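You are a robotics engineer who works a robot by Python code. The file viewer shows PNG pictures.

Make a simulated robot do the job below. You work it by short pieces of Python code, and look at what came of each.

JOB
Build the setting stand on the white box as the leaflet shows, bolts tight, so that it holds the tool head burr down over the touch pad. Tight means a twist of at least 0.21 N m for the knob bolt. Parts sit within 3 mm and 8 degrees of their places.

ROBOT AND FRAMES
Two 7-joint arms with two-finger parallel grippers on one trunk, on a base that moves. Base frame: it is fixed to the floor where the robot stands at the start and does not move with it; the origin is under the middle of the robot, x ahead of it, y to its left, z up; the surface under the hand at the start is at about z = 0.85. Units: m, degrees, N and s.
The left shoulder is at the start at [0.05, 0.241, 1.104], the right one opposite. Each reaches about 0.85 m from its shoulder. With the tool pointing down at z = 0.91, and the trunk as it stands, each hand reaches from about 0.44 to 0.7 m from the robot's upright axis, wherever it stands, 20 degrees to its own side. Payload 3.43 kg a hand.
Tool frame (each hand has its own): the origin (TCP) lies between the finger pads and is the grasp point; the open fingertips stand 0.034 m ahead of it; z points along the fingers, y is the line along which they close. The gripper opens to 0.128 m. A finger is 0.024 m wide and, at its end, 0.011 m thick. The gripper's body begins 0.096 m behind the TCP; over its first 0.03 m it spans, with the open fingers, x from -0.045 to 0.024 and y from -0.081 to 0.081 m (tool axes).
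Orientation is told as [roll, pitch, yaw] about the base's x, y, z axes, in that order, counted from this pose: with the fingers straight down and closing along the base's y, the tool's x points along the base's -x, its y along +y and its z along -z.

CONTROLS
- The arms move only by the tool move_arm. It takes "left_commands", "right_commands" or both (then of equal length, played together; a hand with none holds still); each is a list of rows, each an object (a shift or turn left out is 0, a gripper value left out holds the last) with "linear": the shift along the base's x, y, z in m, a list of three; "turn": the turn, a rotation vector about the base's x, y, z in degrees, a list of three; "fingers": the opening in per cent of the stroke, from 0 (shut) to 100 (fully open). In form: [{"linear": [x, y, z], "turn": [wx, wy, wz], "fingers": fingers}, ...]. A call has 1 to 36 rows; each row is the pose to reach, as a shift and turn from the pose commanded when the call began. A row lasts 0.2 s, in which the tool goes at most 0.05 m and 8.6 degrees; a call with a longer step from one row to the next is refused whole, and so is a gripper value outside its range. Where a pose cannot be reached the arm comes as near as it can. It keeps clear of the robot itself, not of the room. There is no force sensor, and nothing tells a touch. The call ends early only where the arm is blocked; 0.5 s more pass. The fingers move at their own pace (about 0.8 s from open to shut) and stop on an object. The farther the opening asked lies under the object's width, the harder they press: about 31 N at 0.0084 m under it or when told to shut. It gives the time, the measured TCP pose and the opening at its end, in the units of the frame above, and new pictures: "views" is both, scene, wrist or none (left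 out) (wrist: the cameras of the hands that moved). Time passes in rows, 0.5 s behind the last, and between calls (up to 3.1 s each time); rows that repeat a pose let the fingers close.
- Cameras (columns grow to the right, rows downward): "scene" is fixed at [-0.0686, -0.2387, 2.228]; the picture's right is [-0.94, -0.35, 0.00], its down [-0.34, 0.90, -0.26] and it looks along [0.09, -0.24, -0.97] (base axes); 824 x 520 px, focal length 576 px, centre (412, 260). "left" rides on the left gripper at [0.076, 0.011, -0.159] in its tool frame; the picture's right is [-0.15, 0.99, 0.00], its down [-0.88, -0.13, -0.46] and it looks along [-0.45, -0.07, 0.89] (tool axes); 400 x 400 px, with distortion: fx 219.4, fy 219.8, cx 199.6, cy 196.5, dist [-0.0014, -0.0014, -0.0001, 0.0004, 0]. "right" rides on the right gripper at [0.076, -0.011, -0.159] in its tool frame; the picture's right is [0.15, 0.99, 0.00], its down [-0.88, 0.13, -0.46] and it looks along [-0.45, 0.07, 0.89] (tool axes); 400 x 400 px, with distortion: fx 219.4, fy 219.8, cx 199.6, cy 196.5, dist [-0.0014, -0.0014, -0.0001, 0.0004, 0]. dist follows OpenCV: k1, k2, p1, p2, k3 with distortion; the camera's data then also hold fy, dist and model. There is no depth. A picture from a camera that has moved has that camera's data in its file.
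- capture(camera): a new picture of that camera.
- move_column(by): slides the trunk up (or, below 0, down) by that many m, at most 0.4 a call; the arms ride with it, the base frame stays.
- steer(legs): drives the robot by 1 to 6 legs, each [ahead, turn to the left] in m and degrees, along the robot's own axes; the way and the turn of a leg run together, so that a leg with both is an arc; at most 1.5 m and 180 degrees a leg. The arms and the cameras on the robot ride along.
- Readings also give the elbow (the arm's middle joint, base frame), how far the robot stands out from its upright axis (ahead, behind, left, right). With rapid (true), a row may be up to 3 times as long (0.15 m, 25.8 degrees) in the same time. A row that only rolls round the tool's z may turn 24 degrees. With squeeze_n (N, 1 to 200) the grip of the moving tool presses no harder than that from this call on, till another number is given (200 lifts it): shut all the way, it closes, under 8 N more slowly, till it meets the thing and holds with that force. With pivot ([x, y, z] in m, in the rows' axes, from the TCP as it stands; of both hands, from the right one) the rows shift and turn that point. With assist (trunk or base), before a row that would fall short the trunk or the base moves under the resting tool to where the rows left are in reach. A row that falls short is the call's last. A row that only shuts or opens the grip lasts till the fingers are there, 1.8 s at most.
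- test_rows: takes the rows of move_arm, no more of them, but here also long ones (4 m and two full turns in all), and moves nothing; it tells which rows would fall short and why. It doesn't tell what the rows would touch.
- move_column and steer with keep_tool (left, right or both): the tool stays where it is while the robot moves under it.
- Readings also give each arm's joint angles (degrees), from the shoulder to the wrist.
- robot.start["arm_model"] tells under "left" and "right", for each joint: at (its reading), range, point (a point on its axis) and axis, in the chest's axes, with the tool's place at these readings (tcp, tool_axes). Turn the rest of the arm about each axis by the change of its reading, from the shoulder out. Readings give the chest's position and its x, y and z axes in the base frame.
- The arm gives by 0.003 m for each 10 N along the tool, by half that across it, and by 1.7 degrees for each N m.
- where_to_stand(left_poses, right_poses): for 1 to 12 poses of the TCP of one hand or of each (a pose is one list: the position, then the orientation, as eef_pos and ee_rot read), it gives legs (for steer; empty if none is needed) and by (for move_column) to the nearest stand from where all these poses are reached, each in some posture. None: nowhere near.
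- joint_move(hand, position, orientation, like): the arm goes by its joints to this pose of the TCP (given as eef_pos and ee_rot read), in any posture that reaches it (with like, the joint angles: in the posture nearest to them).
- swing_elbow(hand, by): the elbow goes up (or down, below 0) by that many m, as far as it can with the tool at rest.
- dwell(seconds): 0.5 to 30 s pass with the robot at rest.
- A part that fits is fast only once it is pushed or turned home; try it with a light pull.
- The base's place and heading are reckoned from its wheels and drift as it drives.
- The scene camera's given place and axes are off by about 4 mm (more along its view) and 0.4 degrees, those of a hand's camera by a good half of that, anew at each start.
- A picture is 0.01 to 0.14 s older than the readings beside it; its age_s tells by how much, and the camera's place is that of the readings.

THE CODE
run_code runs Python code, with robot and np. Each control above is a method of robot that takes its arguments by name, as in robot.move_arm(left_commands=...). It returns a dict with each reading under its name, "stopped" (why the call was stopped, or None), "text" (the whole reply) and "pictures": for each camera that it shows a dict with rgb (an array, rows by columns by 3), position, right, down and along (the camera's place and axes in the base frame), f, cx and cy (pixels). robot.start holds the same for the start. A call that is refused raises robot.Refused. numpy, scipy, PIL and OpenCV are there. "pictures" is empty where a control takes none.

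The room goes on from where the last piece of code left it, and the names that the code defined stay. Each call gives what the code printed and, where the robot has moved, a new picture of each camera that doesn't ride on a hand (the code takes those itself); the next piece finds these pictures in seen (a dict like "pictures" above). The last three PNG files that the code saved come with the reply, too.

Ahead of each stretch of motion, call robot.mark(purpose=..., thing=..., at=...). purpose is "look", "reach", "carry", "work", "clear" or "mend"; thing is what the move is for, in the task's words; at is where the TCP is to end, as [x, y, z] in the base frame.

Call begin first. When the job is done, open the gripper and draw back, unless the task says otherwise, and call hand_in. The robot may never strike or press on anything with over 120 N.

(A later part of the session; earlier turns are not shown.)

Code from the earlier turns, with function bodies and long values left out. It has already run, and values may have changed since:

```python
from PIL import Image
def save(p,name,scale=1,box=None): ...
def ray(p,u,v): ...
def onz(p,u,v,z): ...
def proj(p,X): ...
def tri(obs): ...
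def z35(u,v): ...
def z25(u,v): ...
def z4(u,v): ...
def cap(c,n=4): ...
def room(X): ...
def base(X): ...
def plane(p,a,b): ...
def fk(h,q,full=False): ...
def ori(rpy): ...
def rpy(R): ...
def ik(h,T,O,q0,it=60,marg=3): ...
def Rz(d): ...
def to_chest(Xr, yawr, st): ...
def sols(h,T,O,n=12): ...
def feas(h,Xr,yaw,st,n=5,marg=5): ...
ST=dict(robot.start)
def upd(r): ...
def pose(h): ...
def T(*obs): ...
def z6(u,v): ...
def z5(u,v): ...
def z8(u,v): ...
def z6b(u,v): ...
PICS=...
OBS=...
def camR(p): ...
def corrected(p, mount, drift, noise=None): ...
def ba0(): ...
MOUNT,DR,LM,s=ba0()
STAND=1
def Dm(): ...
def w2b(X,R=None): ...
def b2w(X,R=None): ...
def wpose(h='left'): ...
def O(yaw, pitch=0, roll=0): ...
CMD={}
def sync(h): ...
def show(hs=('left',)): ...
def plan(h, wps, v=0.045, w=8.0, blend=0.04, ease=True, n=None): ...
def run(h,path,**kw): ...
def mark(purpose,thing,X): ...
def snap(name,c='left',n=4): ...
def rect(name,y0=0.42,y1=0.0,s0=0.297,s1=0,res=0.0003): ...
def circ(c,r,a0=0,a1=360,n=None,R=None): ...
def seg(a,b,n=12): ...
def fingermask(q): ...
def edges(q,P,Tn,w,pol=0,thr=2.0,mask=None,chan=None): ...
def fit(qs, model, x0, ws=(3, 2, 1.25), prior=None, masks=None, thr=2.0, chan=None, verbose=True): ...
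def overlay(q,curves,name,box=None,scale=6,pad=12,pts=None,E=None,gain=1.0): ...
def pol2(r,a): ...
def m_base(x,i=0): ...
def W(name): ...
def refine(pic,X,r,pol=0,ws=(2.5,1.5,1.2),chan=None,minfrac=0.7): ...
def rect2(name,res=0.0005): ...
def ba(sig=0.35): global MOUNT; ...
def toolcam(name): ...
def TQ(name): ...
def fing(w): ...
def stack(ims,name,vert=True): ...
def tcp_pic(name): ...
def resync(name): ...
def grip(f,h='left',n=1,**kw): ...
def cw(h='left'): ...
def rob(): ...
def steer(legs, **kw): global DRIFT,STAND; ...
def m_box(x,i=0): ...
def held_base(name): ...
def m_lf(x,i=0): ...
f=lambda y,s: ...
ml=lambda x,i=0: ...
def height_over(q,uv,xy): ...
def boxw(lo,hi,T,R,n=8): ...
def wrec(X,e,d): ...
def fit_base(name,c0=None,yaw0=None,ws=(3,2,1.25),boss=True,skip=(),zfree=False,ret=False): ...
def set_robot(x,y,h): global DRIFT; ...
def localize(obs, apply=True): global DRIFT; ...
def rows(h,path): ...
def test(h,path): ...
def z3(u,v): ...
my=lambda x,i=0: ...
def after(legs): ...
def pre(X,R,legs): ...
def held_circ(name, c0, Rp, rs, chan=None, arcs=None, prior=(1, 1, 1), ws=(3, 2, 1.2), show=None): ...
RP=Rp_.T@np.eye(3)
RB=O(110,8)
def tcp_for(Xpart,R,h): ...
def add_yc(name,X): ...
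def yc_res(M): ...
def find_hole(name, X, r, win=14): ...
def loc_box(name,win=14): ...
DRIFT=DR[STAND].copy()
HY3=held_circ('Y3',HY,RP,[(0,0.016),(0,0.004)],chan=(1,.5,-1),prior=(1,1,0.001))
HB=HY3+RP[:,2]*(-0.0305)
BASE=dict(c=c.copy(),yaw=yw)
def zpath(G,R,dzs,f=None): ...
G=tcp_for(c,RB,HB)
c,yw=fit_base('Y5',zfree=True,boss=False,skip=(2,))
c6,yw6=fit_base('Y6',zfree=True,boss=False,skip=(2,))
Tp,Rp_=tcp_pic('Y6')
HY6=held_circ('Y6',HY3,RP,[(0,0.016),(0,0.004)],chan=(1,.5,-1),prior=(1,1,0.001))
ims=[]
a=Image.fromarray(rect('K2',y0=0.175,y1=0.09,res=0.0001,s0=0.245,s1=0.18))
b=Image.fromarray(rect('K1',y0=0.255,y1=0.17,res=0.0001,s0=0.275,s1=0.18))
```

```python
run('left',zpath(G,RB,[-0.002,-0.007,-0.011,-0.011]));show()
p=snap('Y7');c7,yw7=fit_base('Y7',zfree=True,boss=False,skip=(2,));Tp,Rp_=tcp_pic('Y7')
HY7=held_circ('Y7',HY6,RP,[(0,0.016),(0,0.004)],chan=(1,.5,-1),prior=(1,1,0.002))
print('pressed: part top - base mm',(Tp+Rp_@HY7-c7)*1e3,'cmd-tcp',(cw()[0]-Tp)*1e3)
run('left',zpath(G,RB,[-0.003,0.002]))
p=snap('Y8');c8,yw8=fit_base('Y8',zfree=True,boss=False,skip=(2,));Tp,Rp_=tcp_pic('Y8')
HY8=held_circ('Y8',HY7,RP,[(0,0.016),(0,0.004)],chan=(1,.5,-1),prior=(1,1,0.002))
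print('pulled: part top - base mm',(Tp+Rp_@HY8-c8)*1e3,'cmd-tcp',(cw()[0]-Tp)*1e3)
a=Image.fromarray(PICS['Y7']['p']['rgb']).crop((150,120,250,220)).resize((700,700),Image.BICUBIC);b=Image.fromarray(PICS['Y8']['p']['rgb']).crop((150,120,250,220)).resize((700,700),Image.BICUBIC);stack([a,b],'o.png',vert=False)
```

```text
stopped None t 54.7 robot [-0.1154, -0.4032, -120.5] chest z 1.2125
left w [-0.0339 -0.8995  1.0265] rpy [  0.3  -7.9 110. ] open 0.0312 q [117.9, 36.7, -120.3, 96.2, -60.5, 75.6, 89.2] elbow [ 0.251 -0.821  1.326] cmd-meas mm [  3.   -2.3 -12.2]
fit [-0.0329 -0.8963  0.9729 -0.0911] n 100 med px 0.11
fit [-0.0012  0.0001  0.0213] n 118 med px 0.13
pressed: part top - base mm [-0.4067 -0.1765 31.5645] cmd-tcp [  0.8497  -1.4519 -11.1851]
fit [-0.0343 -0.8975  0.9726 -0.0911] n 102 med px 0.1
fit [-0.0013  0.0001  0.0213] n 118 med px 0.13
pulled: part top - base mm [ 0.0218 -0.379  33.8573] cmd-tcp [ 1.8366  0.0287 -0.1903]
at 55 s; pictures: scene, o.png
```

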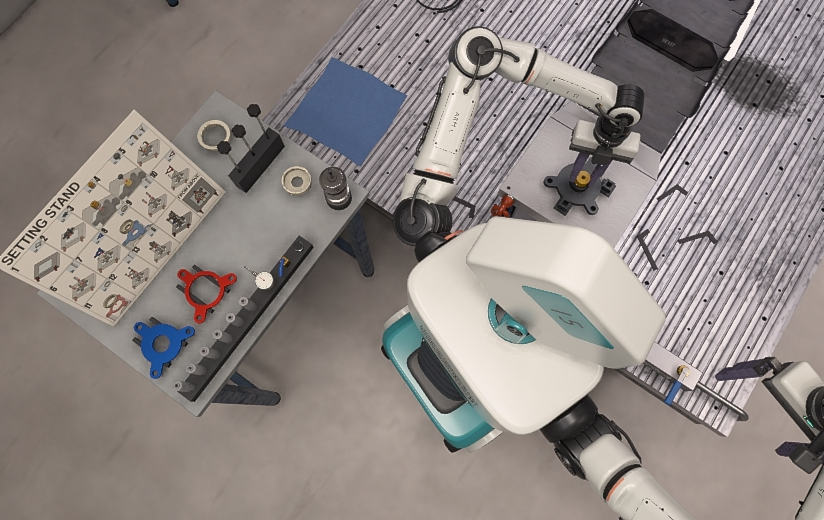

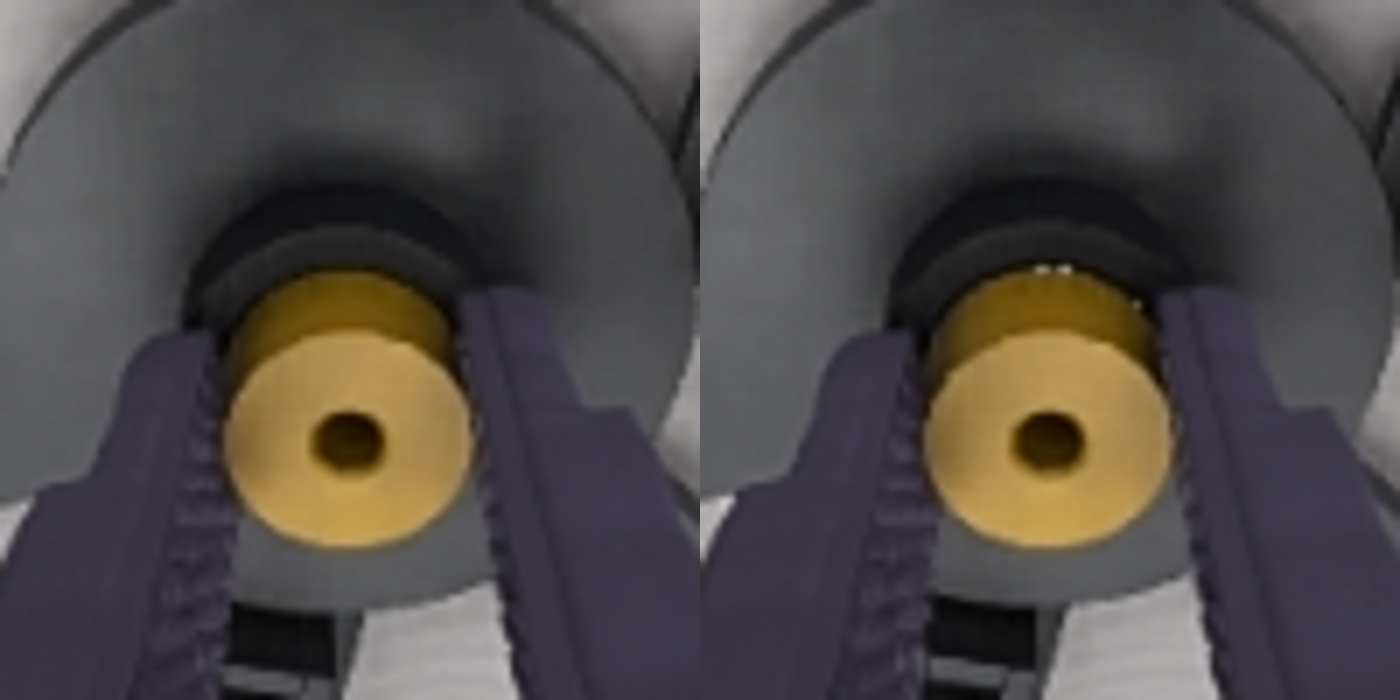

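```python
def goto_turn(X,R,head,via,f=None,ahead=0.0,pre_rows=(),v=0.045):
    # arm to the pose that the following base turn carries to (X,R); then turn
    legs=[[ahead,float(head-rob()[2])]];Xc,Rc=pre(X,R,legs)
    path=list(pre_rows);keep=CMD['left']
    if path: CMD['left']=path[-1][:2]
    path+=plan('left',list(via)+[(Xc,Rc,f)],v=v,w=8.4);CMD['left']=keep
    if not(test('left',path) and run('left',path)): return False
    steer(legs);return True
def steer(legs,**kw):
    global DRIFT,STAND
    a=rob();goal=after(legs);h0=ST['robot x, y, heading'][2]
    r=upd(robot.steer(legs=legs,**kw));STAND+=1;old=rob()
    if r['stopped']:
        print('STOPPED',r['stopped']);goal=np.array([old[0],old[1],a[2]+(old[2]-a[2])*1.02])
    set_robot(*goal);sync('left');sync('right');print('reckoned',old.round(3),'taken',rob().round(3),'t',ST['time_s'])
mark('clear','yellow touch pad body',G+[0,0,0.07])
r_=zpath(G,RB,[-0.002])+zpath(G,RB,[-0.002],36)
run('left',r_)
mark('reach','touch pad',(0.439,-0.415,0.907))
goto_turn((0.439,-0.415,1.08),O(90),-56,[(G+[0,0,0.06],RB)],f=34)
show();p=snap('P1');save(p,'l.png',3,(0,0,400,260))
```

```text
every row is in reach
reckoned [ -0.041  -0.413 -58.205] taken [ -0.041  -0.411 -56.   ] t 62.2
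stopped None t 62.2 robot [-0.1157, -0.4055, -68.2] chest z 1.2117
left w [ 0.4369 -0.4159  1.0814] rpy [-0.   0.1 90.7] open 0.043 q [138.2, 95.4, -111.5, 131.4, -74.6, 112.3, 6.2] elbow [ 0.446 -0.141  1.199] cmd-meas mm [0. 0. 0.]
at 62 s; pictures: scene, l.png
```

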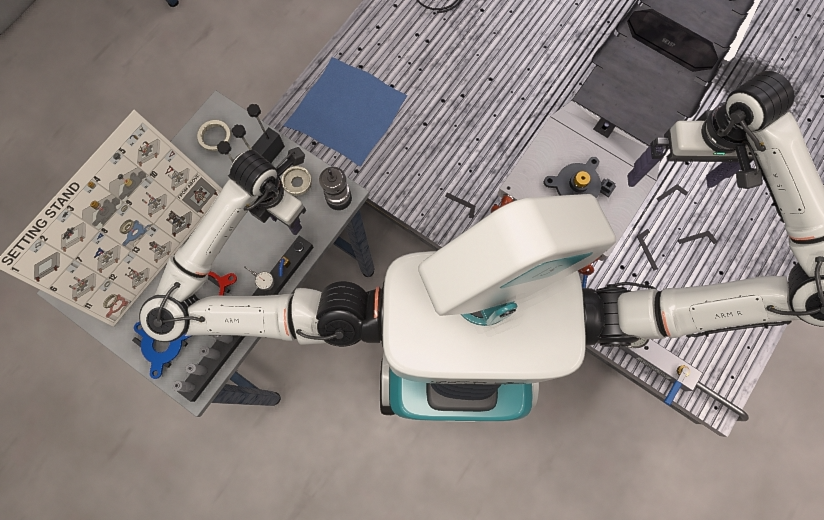

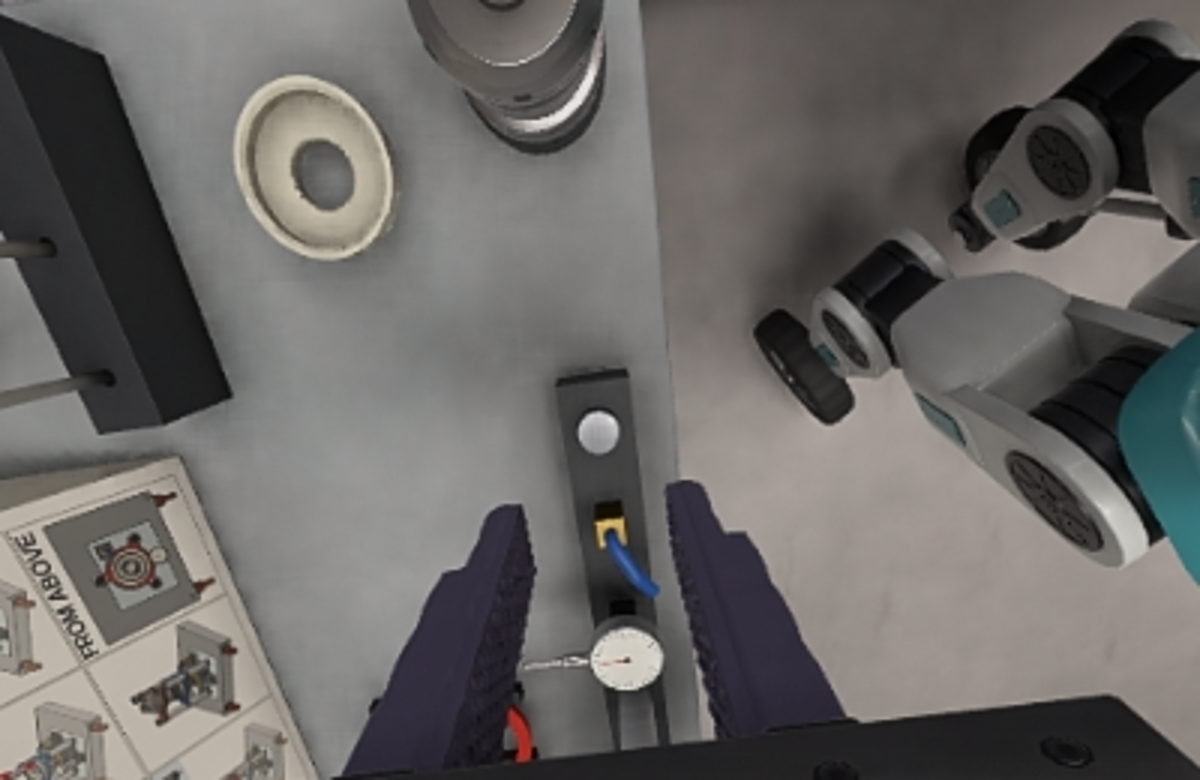

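```python
localize([('P1',LM['hole1'],z3(106,378)),('P1',LM['hole2'],z3(47,247)),('P1',LM['leafA'],z3(179,458)),('P1',LM['dial'],z3(627,660)),('P1',LM['pad'],z3(598,431))])
OBS['hole1']['P1']=z3(106,378);OBS['hole2']['P1']=z3(47,247);OBS['leafA']['P1']=z3(179,458);OBS['leafA']['K3']=z25(277,268);OBS['leafA']['Y1']=z3(494,456);OBS['leafA'].pop('R0')
def circ_obs(n,pics,r,pol=0,chan=None,ws=(2.5,1.5,1.2),minfrac=0.5):
    for k in pics:
        o=refine(k,LM[n],r,pol,ws=ws,chan=chan,minfrac=minfrac)
        print(n,k,None if not o else (np.round(o[0]-proj(W(k),LM[n])[0],1),round(o[1]*1e3,1)),end=' | ')
        if o: OBS.setdefault(n,{})[k]=o[0]
    print()
circ_obs('pad',['P1','B1','C1','S3'],0.012)
circ_obs('dial',['P1','L0','L1','S3'],0.018,-1)
circ_obs('cup',['P1','L1','S3','R0'],0.0365,-1)
def z4b(u,v): return (40+u/4,v/4)
LM['rackA']=np.array([0.458,-0.44,0.87]);OBS['rackA']={'B1':z4b(252,199),'P1':z3(557,385),'C1':z25(917,448)}
LM['rackB']=np.array([0.42,-0.44,0.87]);OBS['rackB']={'P1':z3(628,377),'C1':z25(920,401),'L1':z6b(262,424)}
LM['noz']=np.array([0.439,-0.365,0.9]);OBS['noz']={'P1':z3(611,532),'L1':z6b(414,345)}
ba();DRIFT=DR[STAND].copy()
for n in ['pad','dial','cup','rackA','rackB','noz','leafA']: print(n,LM[n],{k:np.round(proj(W(k),LM[n])[0]-uv,1) for k,uv in OBS[n].items()})
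def crop(name,X,half=0.03,size=450,gain=1.4,curves=(),pts=None):
    q=W(name);u,v=proj(q,X)[0];h=half*q['f']/((X-q['position'])@q['along']);h=int(np.ceil(h));b=(int(u)-h,int(v)-h,int(u)+h,int(v)+h)
    return overlay(q,list(curves),None,box=b,scale=size/(2*h),gain=gain,pts=pts)
stack([crop(k,LM['pad'],0.025,400,curves=[circ(LM['pad'],0.012,n=24)]) for k in ['P1','B1','C1']],'o.png',vert=False)
```

```text
localized [ -0.041  -0.411 -56.   ] -> [ -0.043  -0.418 -55.957] res [ 0.7 -0.3  0.   0.3 -0.4  0.1 -0.2  0.3 -0.2 -0.6]
pad P1 (array([0.4, 1.3]), np.float64(11.2)) | pad B1 (array([-0.4, -2. ]), np.float64(11.9)) | pad C1 (array([1.6, 0.1]), np.float64(11.0)) | pad S3 (array([-0.3,  0.7]), np.float64(10.4)) | 
dial P1 (array([ 0.2, -0.2]), np.float64(19.9)) | dial L0 (array([-0.2, -0.3]), np.float64(20.0)) | dial L1 (array([0.2, 0. ]), np.float64(20.0)) | dial S3 (array([0.3, 0.2]), np.float64(20.1)) | 
cup P1 (array([-2. , -0.9]), np.float64(36.7)) | cup L1 (array([0.4, 0.4]), np.float64(37.2)) | cup S3 (array([-0.4, -0.5]), np.float64(37.1)) | cup R0 (array([-0.2,  0.3]), np.float64(37.2)) | 
rms 0.43604959745892297 left [ 0.0175 -1.1626 -0.3783 -0.9804  0.0083 -0.8909] sd [0.2984 0.9209 0.7417 1.5868 1.2324 1.4348]
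pad [ 0.438  -0.413   0.8862] {'R0': array([ 0.2, -0.4]), 'L1': array([0.4, 0.3]), 'C1': array([ 0.4, -0. ]), 'P1': array([ 0.1, -0.6]), 'B1': array([0.1, 0.1]), 'S3': array([ 0.1, -0.4])}
dial [ 0.4383 -0.2975  0.9349] {'L0': array([0.1, 0.2]), 'R0': array([ 0.1, -0.2]), 'L1': array([-0.2, -0.1]), 'R1': array([0.1, 0.4]), 'P1': array([ 0.2, -0. ]), 'S3': array([-0.2, -0.1])}
cup [ 0.5557 -0.5503  0.8719] {'S': array([-0.2, -0.3]), 'R0': array([0.1, 0.2]), 'L1': array([-0.1, -0.1]), 'P1': array([ 0.2, -0. ]), 'S3': array([ 0.1, -0. ])}
rackA [ 0.4579 -0.4378  0.8775] {'B1': array([-0. , -0.3]), 'P1': array([-0.4,  0.5]), 'C1': array([-0.7,  0.1])}
rackB [ 0.4191 -0.4365  0.8729] {'P1': array([-0.1,  0. ]), 'C1': array([ 0. , -0.1]), 'L1': array([-0.1,  0. ])}
noz [ 0.4386 -0.3632  0.9083] {'P1': array([-0.1,  0.1]), 'L1': array([-0.2, -0.1])}
leafA [ 0.69   -0.4246  0.855 ] {'S': array([0.2, 0.6]), 'L0': array([ 0. , -0.2]), 'L1': array([-0.3,  0. ]), 'P1': array([-0.,  0.]), 'K3': array([0.3, 0.3]), 'Y1': array([0.6, 0. ])}
at 62 s; pictures: o.png
```

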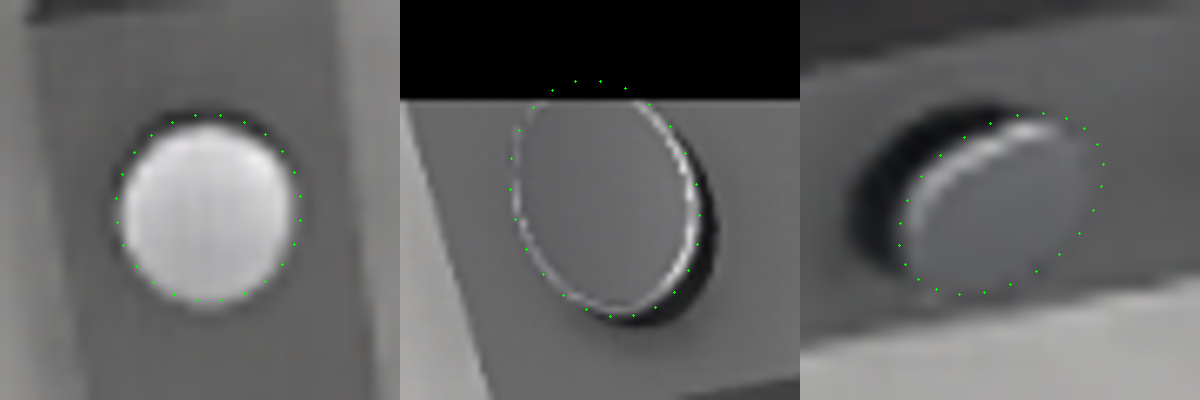

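```python
def down_grip(G,R,f=None,v=0.04,via=(),**kw):
    G=np.array(G,float);path=plan('left',list(via)+[(G+[0,0,0.02],R,f)],v=v,ease=False)
    path+=zpath(G,R,[0.007,0.0,0.0])+zpath(G,R,[0.0],0)
    return test('left',path) and run('left',path,**kw)
resync('P1');zp=0.886;PD=onz(W('P1'),*OBS['pad']['P1'],zp);print(PD)
down_grip([PD[0],PD[1],0.9118],O(90));show()
p=snap('P2');Tp,Rp_=tcp_pic('P2');print(Tp,rpy(Rp_));RPp=Rp_.T
HP=held_circ('P2',Rp_.T@(PD-Tp),RPp,[(0,0.0112)],prior=(1,1,0.0005),show='o.png');print('expected',Rp_.T@(PD-Tp))
save(p,'l.png',4,(100,60,300,260))
```

```text
[ 0.4383 -0.412   0.886 ]
every row is in reach
stopped None t 64.8 robot [-0.1157, -0.4055, -68.2] chest z 1.2127
left w [ 0.4368 -0.4128  0.9118] rpy [ 0.1  0.1 89.9] open 0.0403 q [110.7, 101.9, -123.7, 134.6, -102.4, 83.3, 0.3] elbow [ 0.421 -0.115  1.188] cmd-meas mm [1.6 0.8 0. ]
[ 0.4364 -0.4122  0.9115] [ 0.0628  0.0512 89.913 ]
fit [0.0033 0.0003 0.0183] n 61 med px 0.21
expected [-0.0002 -0.002   0.0255]
at 65 s; pictures: scene, o.png, l.png
```

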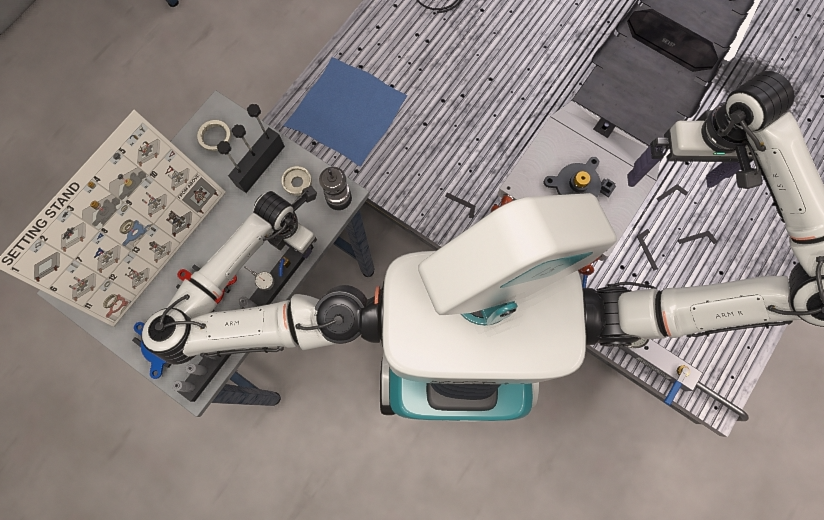

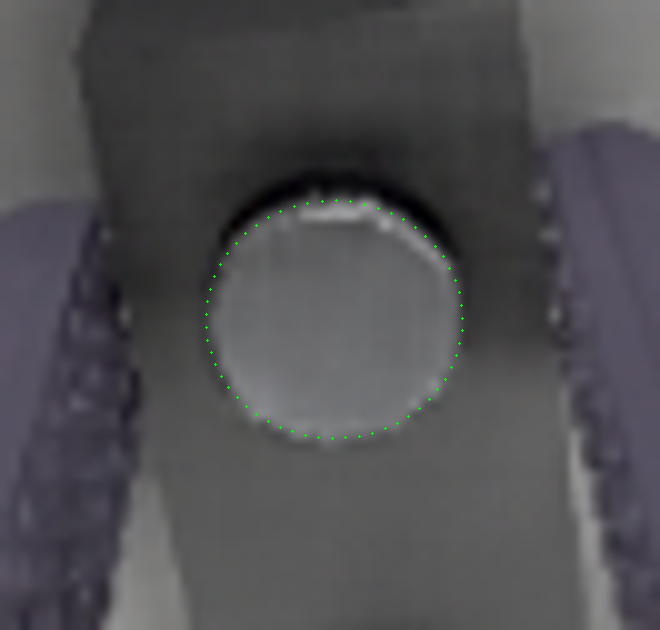

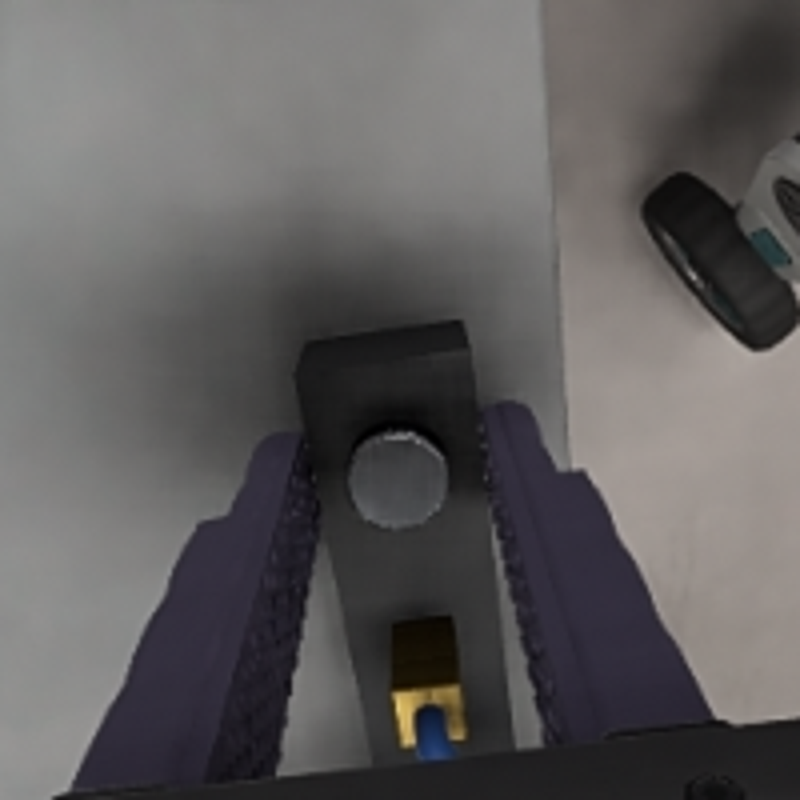

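```python
t=TQ('P2')
def z4c(u,v): return (100+u/4,60+v/4)
# rack top edges in the tool frame: depth z, centre y, angle; width fixed at 0.040
mr=lambda x,i=0:[seg((0.027,x[1]+s*.020+x[2]*.027,x[0]),(0.016,x[1]+s*.020+x[2]*.016,x[0]),10) for s in (1,)]+[seg((-0.02,x[1]+s*.020-x[2]*.02,x[0]),(-0.06,x[1]+s*.020-x[2]*.06,x[0]),20) for s in (-1,1)]
xr=fit(t,mr,[0.032,0,0],masks=[fingermask(t)]);print('rack top z',Tp[2]-xr[0])
a=overlay(t,mr(xr),None,scale=6,pad=15,gain=1.6)
print(tri([(W('P1'),*OBS['pad']['P1']),(W('P2'),*proj(t,HP)[0])]))
OBS['pad']['P2']=tuple(proj(t,HP)[0]);OBS['pad'].pop('S3');OBS['pad']['B1']=z4b(316,58);OBS['pad']['C1']=z25(957,424)
OBS['rackA']['P2']=z4c(297,374);OBS['rackB']['P2']=z4c(470,351);OBS['noz']['P2']=z4c(430,714);OBS['rackA'].pop('P1');OBS['rackB'].pop('P1')
ba();DRIFT=DR[STAND].copy()
for n in ['pad','rackA','rackB','noz']: print(n,LM[n],{k:np.round(proj(W(k),LM[n])[0]-uv,1) for k,uv in OBS[n].items()})
print(tcp_pic('P2')[0]);a.save('o.png')
```

```text
fit [ 0.0324  0.     -0.0005] n 49 med px 0.13
rack top z 0.8791544431547137
(array([ 0.4376, -0.4109,  0.8819]), [0.000893300546644071, 0.0008933005466440974])
rms 0.44736185467646067 left [-0.0777 -1.0608 -0.5389 -0.7305  0.5072 -0.7628] sd [0.2985 0.9188 0.7426 1.551  1.2347 1.4329]
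pad [ 0.4381 -0.4127  0.8871] {'R0': array([ 0.2, -0.3]), 'L1': array([0.6, 0.3]), 'C1': array([ 1.2, -0. ]), 'P1': array([ 0. , -0.2]), 'B1': array([-0.1,  0.3]), 'P2': array([ 0.4, -0. ])}
rackA [ 0.4579 -0.4377  0.8777] {'B1': array([ 0.1, -0.6]), 'C1': array([-1.1,  0.2]), 'P2': array([-0.3,  0.1])}
rackB [ 0.4185 -0.4363  0.8743] {'C1': array([ 0.1, -0.1]), 'L1': array([-0.2, -0. ]), 'P2': array([-0.1,  0. ])}
noz [ 0.4383 -0.3633  0.9085] {'P1': array([0. , 0.1]), 'L1': array([-0.3, -0.1]), 'P2': array([-0.1, -0. ])}
[ 0.4384 -0.412   0.9117]
at 65 s; pictures: o.png
```

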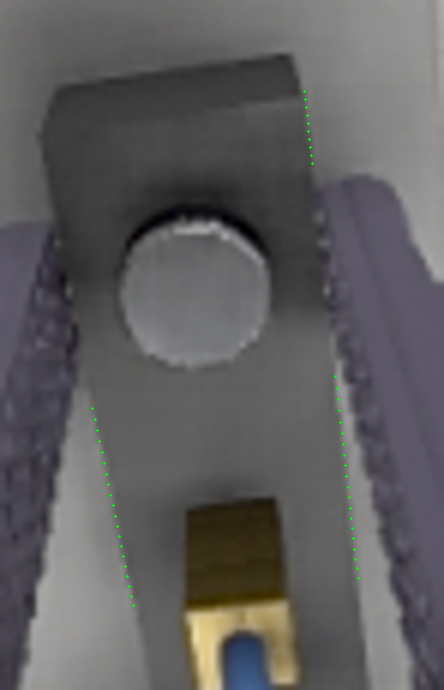

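```python
G,R_=cw();mark('mend','touch pad',G+[0,0,0.0035])
run('left',zpath(G,R_,[0],35)+zpath(G,R_,[0.0035,0.0035])+zpath(G,R_,[0.0035],0));show()
p=snap('P3');Tp,Rp_=tcp_pic('P3');print(Tp,rpy(Rp_));RPp=Rp_.T
save(p,'l.png',8,(150,130,250,240))
```

```text
stopped None t 66.1 robot [-0.1157, -0.4055, -68.2] chest z 1.2127
left w [ 0.4374 -0.4137  0.9159] rpy [ 0.1  0.2 89.9] open 0.0225 q [110.9, 102.0, -123.0, 134.7, -101.8, 84.0, 0.2] elbow [ 0.418 -0.117  1.186] cmd-meas mm [ 2.1  1.7 -0.6]
[ 0.4383 -0.4126  0.9158] [ 0.1177  0.1595 89.9942]
at 66 s; pictures: scene, l.png
```

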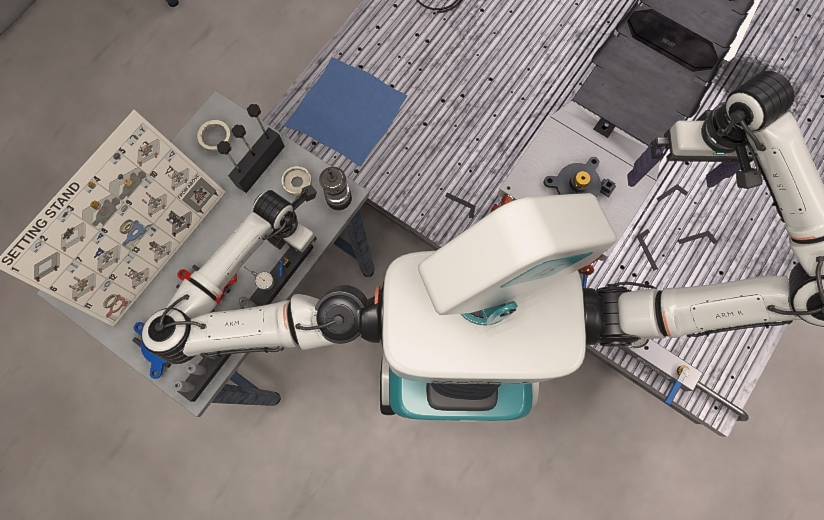

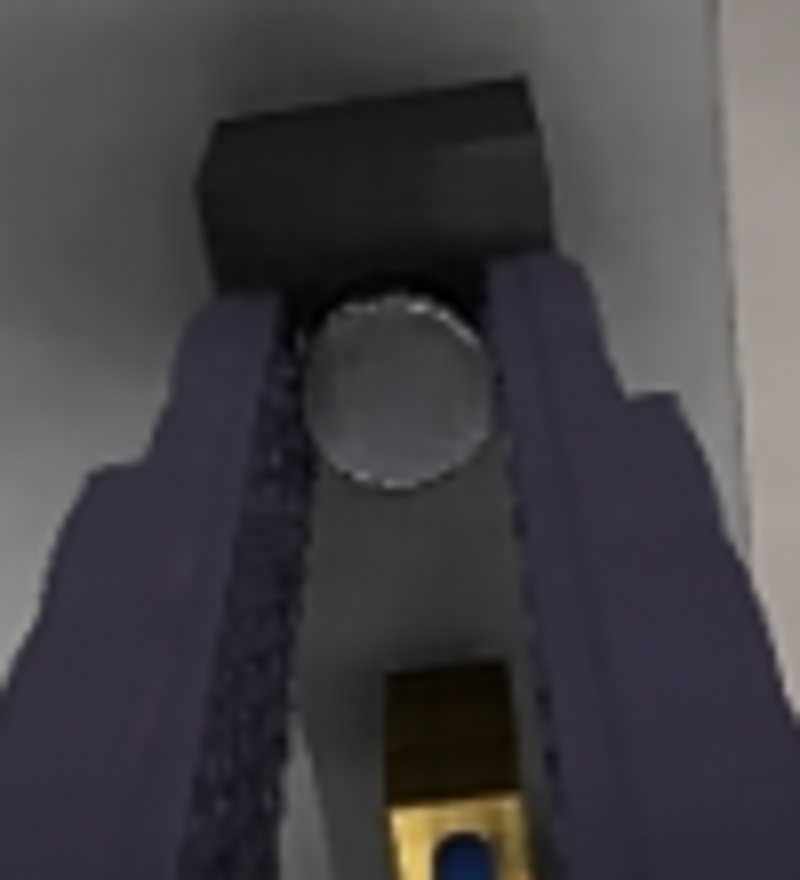

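```python
t=TQ('P2');RPp=tcp_pic('P2')[1].T
mm=lambda x,i=0:[circ((x[0],x[1],x[2]),x[3],n=60,R=RPp)]
xa=fit(t,mm,[0.0,0,0.024,0.0118],prior=[1,1,1e-6,1],ws=(2,1.2))
t=TQ('P3');RPp=tcp_pic('P3')[1].T
xa3=fit(t,mm,[0.0,0,0.028,0.0118],prior=[1,1,1e-6,1],ws=(2,1.2),masks=[fingermask(t)]);HP=xa3[:3]
overlay(t,mm(xa3),'o.png',scale=12,pad=10,gain=1.8)
resync('P3');P0,R_=cw()
mark('carry','touch pad',BASE['c']+[0,0,0.07])
run('left',plan('left',[(P0+[0,0,0.07],R_)],v=0.03));show();p=snap('P4');save(p,'l.png',8,(150,100,250,230))
```

```text
fit [ 0.0009 -0.      0.024   0.0116] n 64 med px 0.19
fit [0.0002 0.     0.028  0.0116] n 46 med px 0.15
stopped None t 67.4 robot [-0.1157, -0.4055, -68.2] chest z 1.2127
left w [ 0.4389 -0.4136  0.9846] rpy [ 0.1  0.1 89.9] open 0.0225 q [115.2, 102.4, -110.5, 136.0, -90.5, 96.6, 0.3] elbow [ 0.42  -0.117  1.184] cmd-meas mm [-0.6  1.1  1.2]
at 67 s; pictures: scene, o.png, l.png
```

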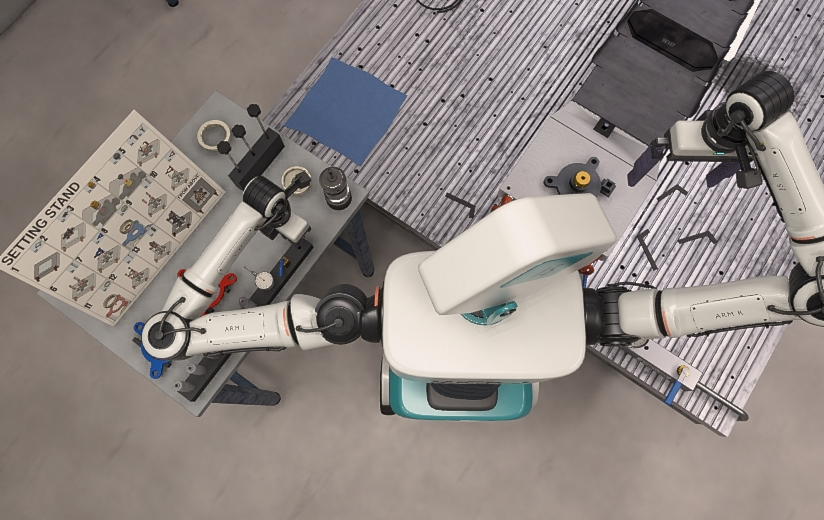

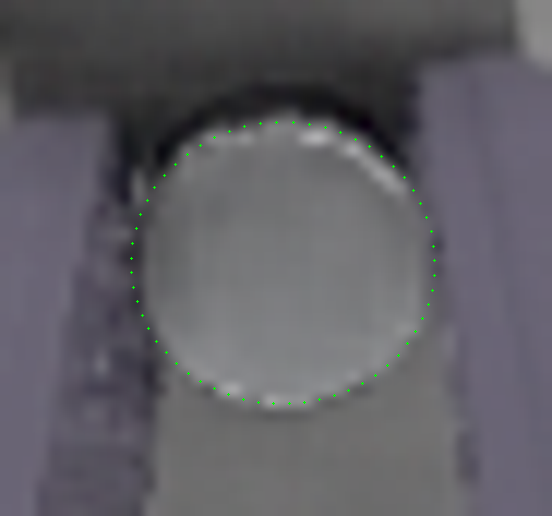

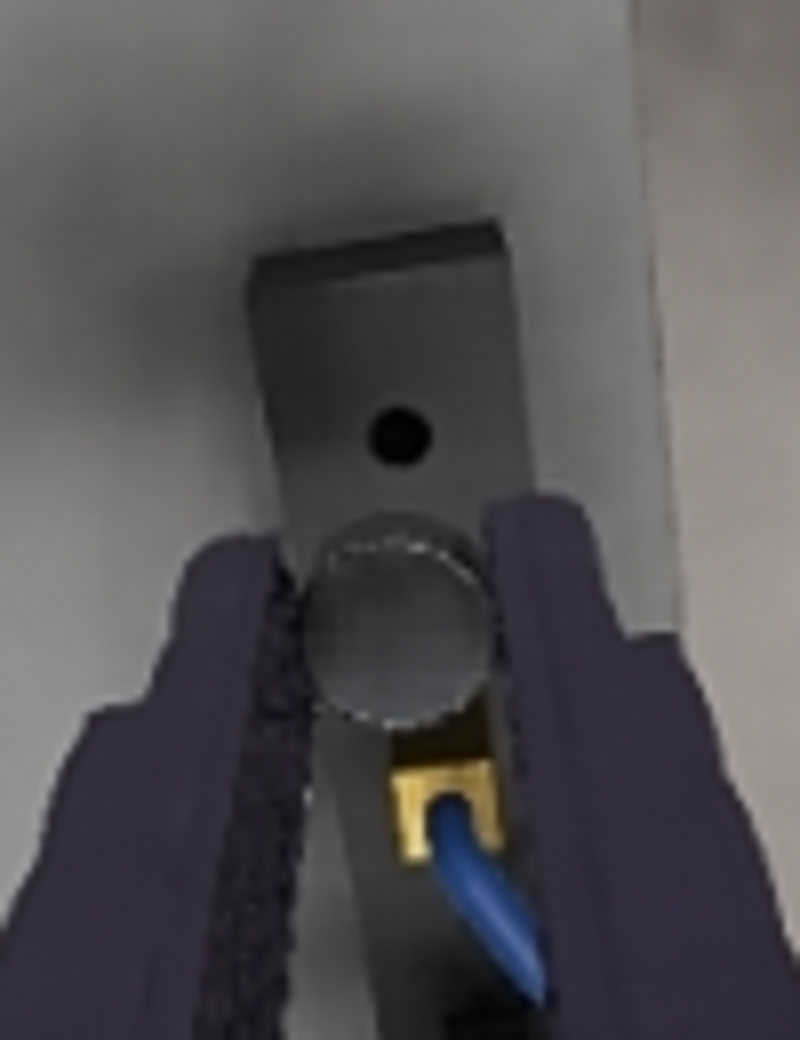

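```python
t=TQ('P4')
mm=lambda x,i=0:[circ((x[0],x[1],x[2]),0.0116,n=60,R=RPp),circ(np.array(x[:3])+RPp[:,2]*x[3],0.012,-125,-55,R=RPp)]
xa4=fit(t,mm,[0.0002,0,0.028,-0.009],prior=[1,1,1e-6,1],ws=(2,1.2),masks=[fingermask(t)])
o=refine('P4',np.array([0.4383,-0.4125,0.879]),0.0043,1);Tp,Rp_=tcp_pic('P4');print('rack hole in tool',Rp_.T@(onz(W('P4'),*o[0],Tp[2]-0.0364-0.07)-Tp),o[1])
RB=O(70);HBX=-108
goto_turn(BASE['c']+[0,0,0.031+0.036+0.045],RB,HBX,[(P0+[-0.01,-0.02,0.165],O(100))])
show();p=snap('P5');save(p,'l.png',3,(0,0,400,260))
```

```text
fit [-0.0001  0.0002  0.028  -0.0087] n 59 med px 0.2
rack hole in tool [0.0001 0.0005 0.1064] 0.004692826605752612
every row is in reach
reckoned [  -0.036   -0.416 -105.961] taken [  -0.042   -0.417 -108.   ] t 72.7
stopped None t 72.7 robot [-0.1094, -0.4059, -118.1] chest z 1.2102
left w [-0.0426 -0.8965  1.0827] rpy [ 0.2 -0.2 69.5] open 0.0225 q [114.7, 35.1, -102.7, 98.2, -69.7, 89.2, 58.4] elbow [ 0.248 -0.818  1.318] cmd-meas mm [0. 0. 0.]
at 73 s; pictures: scene, l.png
```

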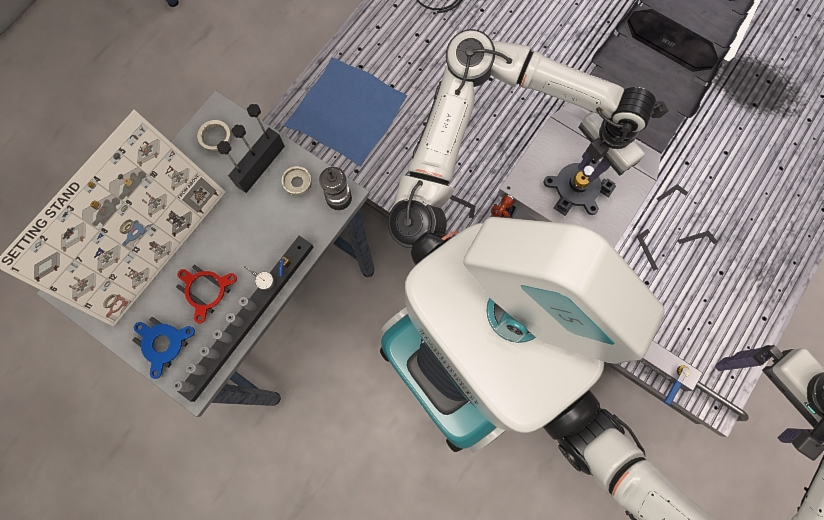

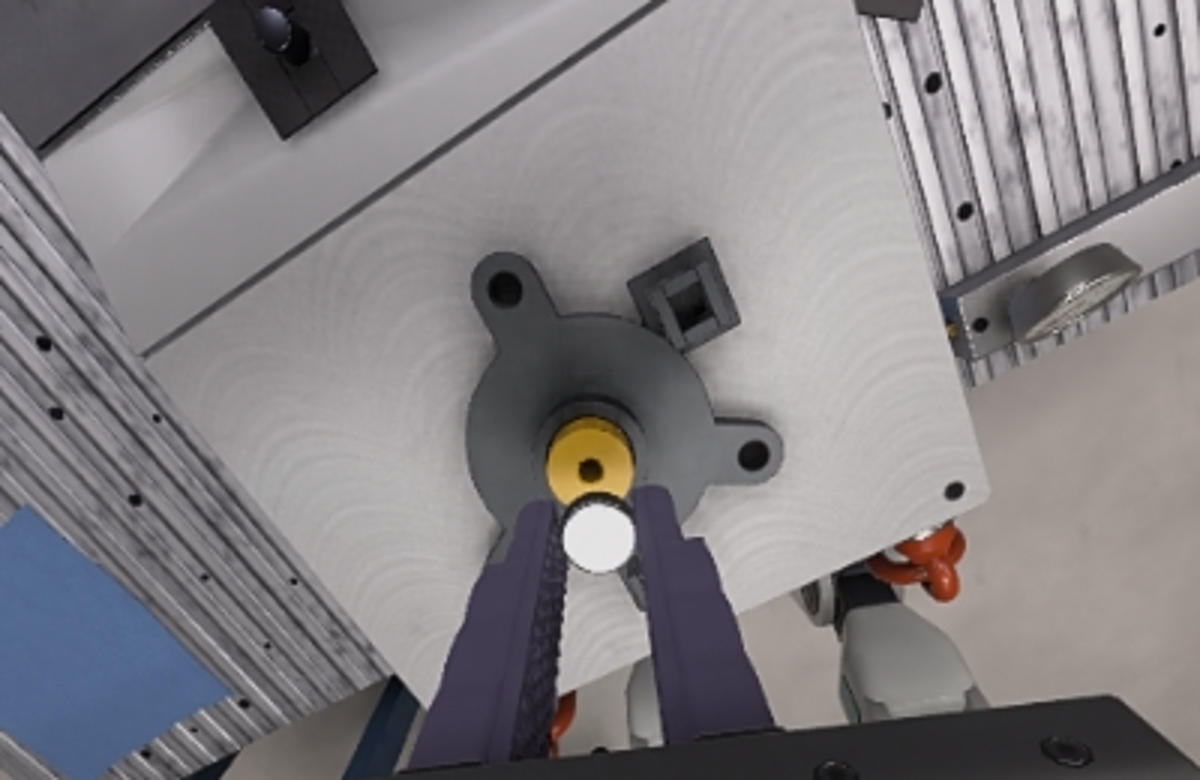

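```python
BASE=dict(c=np.array([-0.0343,-0.897,0.9728]),yaw=-91.05)
def ears(): return [BASE['c']+pol2(.068,BASE['yaw']+120*k) for k in range(3)]
def loc_stand(name,win=16,extra=()):
    obs=list(extra)
    for X,r in [(LM['boxL'],.0043),(LM['boxR'],.0043)]+[(e,.0064) for e in ears()]:
        uv=find_hole(name,X,r,win)
        if uv: obs.append((name,X,uv))
    print(len(obs),'marks',end=' ')
    if len(obs)>=2: localize(obs)
    return len(obs)
loc_stand('P5')
c,yw=fit_base('P5',zfree=True,boss=False,skip=(1,5));q=W('P5')
my=lambda x,i=0:[circ([x[0],x[1],x[2]],0.016,70-100,70+100,n=40) ,circ([x[0],x[1],x[2]],x[3],n=16)]
my=lambda x,i=0:[circ([x[0],x[1],x[2]],0.016,250-110,250+110,n=40) ,circ([x[0],x[1],x[2]],x[3],n=16)]
yy=fit(q,my,[c[0],c[1],c[2]+0.031,0.004],chan=(1,.5,-1),prior=[1,1,1e-6,1]);print('yellow - base',(yy[:3]-c)*1e3)
t=TQ('P5');xa5=fit(t,lambda x,i=0:[circ((x[0],x[1],0.028),x[2],n=60,R=RPp)+(-1,)],[0,0,0.0116],ws=(2,1.2),masks=[fingermask(t)])
a=overlay(q,my(yy),None,scale=10,pad=20)
HPb=np.array([0.0001,0.0002,0.0367]);YO=yy[:3]-c
resync('P5');G=tcp_for(yy[:3],RB,HPb)
run('left',plan('left',[(G+[0,0,0.018],RB)],v=0.016));p=snap('P6')
c,yw=fit_base('P6',c,yw,zfree=True,boss=False,skip=(1,5));Tp,Rp_=tcp_pic('P6');print('pad - hole mm',(Tp+Rp_@HPb-c-YO)*1e3)
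b=overlay(W('P6'),my([*(c+YO),.004]),None,scale=10,pad=20);stack([a,b],'o.png',vert=False)
```

```text
3 marks localized [  -0.042   -0.417 -108.   ] -> [  -0.035   -0.412 -108.016] res [-0.1 -0.  -0.1 -0.   0.2  0.1]
fit [-0.0342 -0.897   0.9719 -0.0911] n 107 med px 0.1
fit [-0.0344 -0.8972  1.0029  0.0045] n 59 med px 0.11
yellow - base [-0.2209 -0.2221 31.    ]
fit [-0.0003  0.0002  0.0111] n 37 med px 0.1
fit [-0.0348 -0.8974  0.9726 -0.0911] n 106 med px 0.09
pad - hole mm [-0.054   0.9152 18.0006]
at 74 s; pictures: scene, o.png
```

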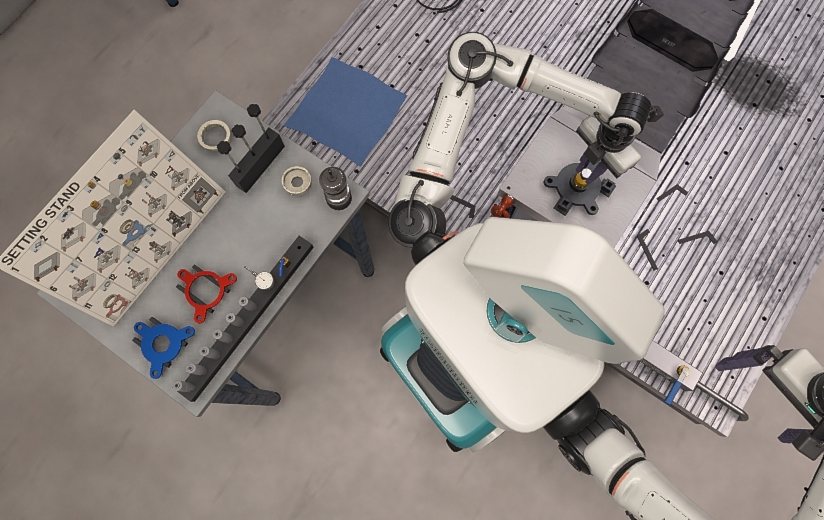

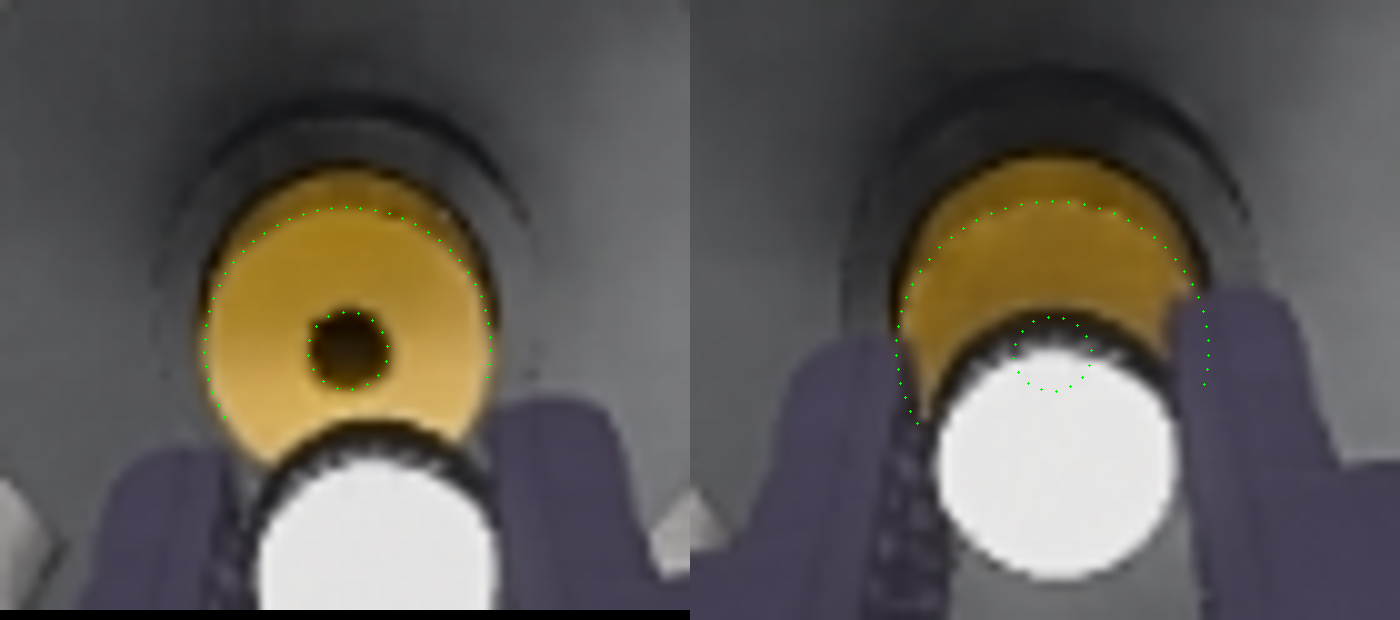

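```python
resync('P6');G=tcp_for(c+YO,RB,HPb);mark('work','touch pad',G)
run('left',zpath(G,RB,[0.016,0.012,0.007,0.002,-0.002,-0.004]));show()
p=snap('P7');c,yw=fit_base('P7',c,yw,zfree=True,boss=False,skip=(1,5));Tp,Rp_=tcp_pic('P7');print('pad - hole mm',(Tp+Rp_@HPb-c-YO)*1e3,'cmd-tcp',(cw()[0]-Tp)*1e3)
t=TQ('P7');xa5=fit(t,lambda x,i=0:[circ((x[0],x[1],0.028),x[2],n=60,R=RPp)+(-1,)],[0,0,0.0116],ws=(2,1.2),masks=[fingermask(t)])
overlay(W('P7'),my([*(c+YO),.004]),'o.png',scale=10,pad=20)
```

```text
stopped None t 75.3 robot [-0.1094, -0.4059, -118.2] chest z 1.2101
left w [-0.0345 -0.8975  1.041 ] rpy [-0.   0.2 70. ] open 0.0225 q [110.5, 35.5, -104.8, 99.4, -74.2, 84.8, 59.2] elbow [ 0.254 -0.824  1.298] cmd-meas mm [-0.2 -0.  -4.7]
fit [-0.0349 -0.8962  0.9742 -0.0911] n 107 med px 0.1
pad - hole mm [-0.0502 -0.0688  0.5836] cmd-tcp [ 0.217  -1.1969 -6.1298]
fit [-0.0003  0.0001  0.0111] n 43 med px 0.09
at 75 s; pictures: scene, o.png
```

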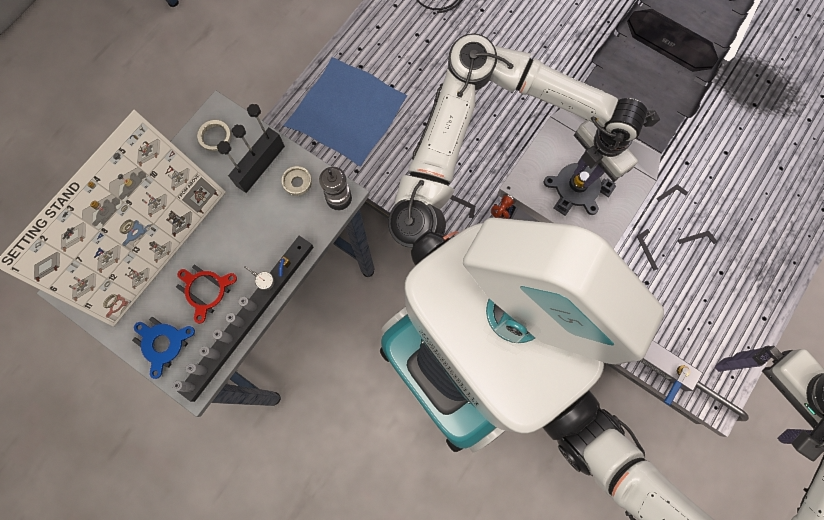

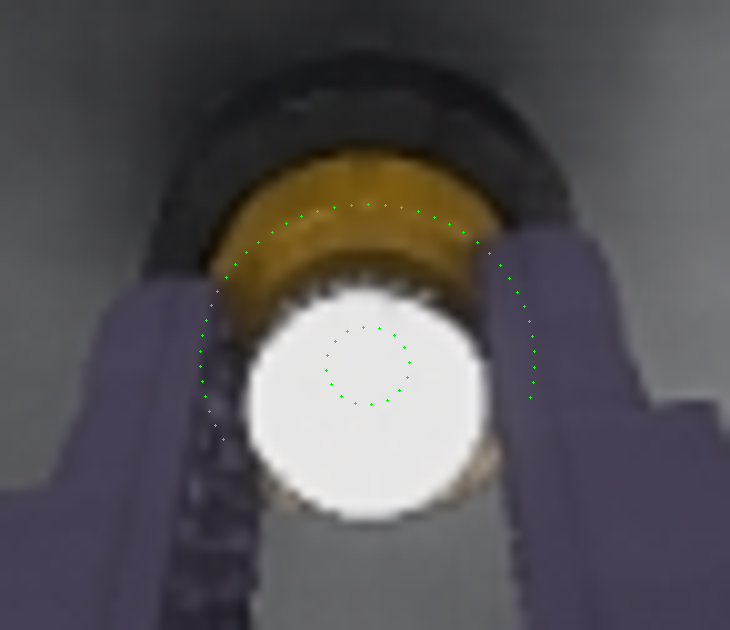

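```python
BP={}
for k,c0,y0,sk in [('B1',[0.578,-0.3636,0.8635],0,()),('B6',BASE['c'],-91,()),('Y3',BASE['c'],-91,(2,)),('P5',BASE['c'],-91,(1,5)),('P6',BASE['c'],-91,(1,5)),('B2',[0.578,-0.3636,0.8635],0,())]:
    BP[k]=fit_base(k,np.array(c0),y0,zfree=True,skip=sk,boss=k[0]!='P')
def square(c,hw,yaw,n=8,m=0.15,sides=(0,1,2,3)):
    out=[]
    for k in sides:
        R=Rz(yaw+90*k);out.append(seg(np.array(c)+R@[hw,-hw*(1-m),0],np.array(c)+R@[hw,hw*(1-m),0],n))
    return out
def inb(k,X): return BP[k][0]+Rz(BP[k][1])@np.array(X)
def tob(k,uv):
    o,d=ray(W(k),*uv);R=Rz(BP[k][1]).T;return R@(o-BP[k][0]),R@d
def trib(obs):
    A=np.zeros((3,3));b=np.zeros(3)
    for k,uv in obs:
        o,d=tob(k,uv);M=np.eye(3)-np.outer(d,d);A+=M;b+=M@o
    return np.linalg.solve(A,b)
print(trib([('Y3',z3(749,381)),('P5',z3(690,304)),('B6',(40+293/3,405/3))]))
ims=[crop(k,inb(k,[0.034,-0.059,0.015]),0.028,420,1.8) for k in ['Y3','P6','B6']]
ims2=[crop(k,inb(k,[-0.066,0,0.015]),0.028,420,1.8) for k in ['B1','B2','B6']]
ims3=[crop(k,LM['noz']+[-0.015,0.008,0.005],0.04,420,1.5) for k in ['P1','P4','L1']]
rowsI=[]
for i,g in enumerate((ims,ims2,ims3)): stack(g,f't{i}.jpg',vert=False);rowsI.append(Image.open(f't{i}.jpg'))
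stack(rowsI,'o.png')
```

```text
fit [ 0.5784 -0.3625  0.8629  0.0001] n 217 med px 0.11
fit [-0.0345 -0.8965  0.9732 -0.0909] n 184 med px 0.13
fit [-0.0338 -0.8971  0.9726 -0.091 ] n 169 med px 0.18
fit [-0.0342 -0.897   0.9719 -0.0911] n 107 med px 0.1
fit [-0.0348 -0.8974  0.9726 -0.0911] n 106 med px 0.09
fit [ 0.578  -0.3623  0.8625 -0.0001] n 212 med px 0.14
[ 0.0329 -0.0585  0.0095]
at 75 s; pictures: o.png
```

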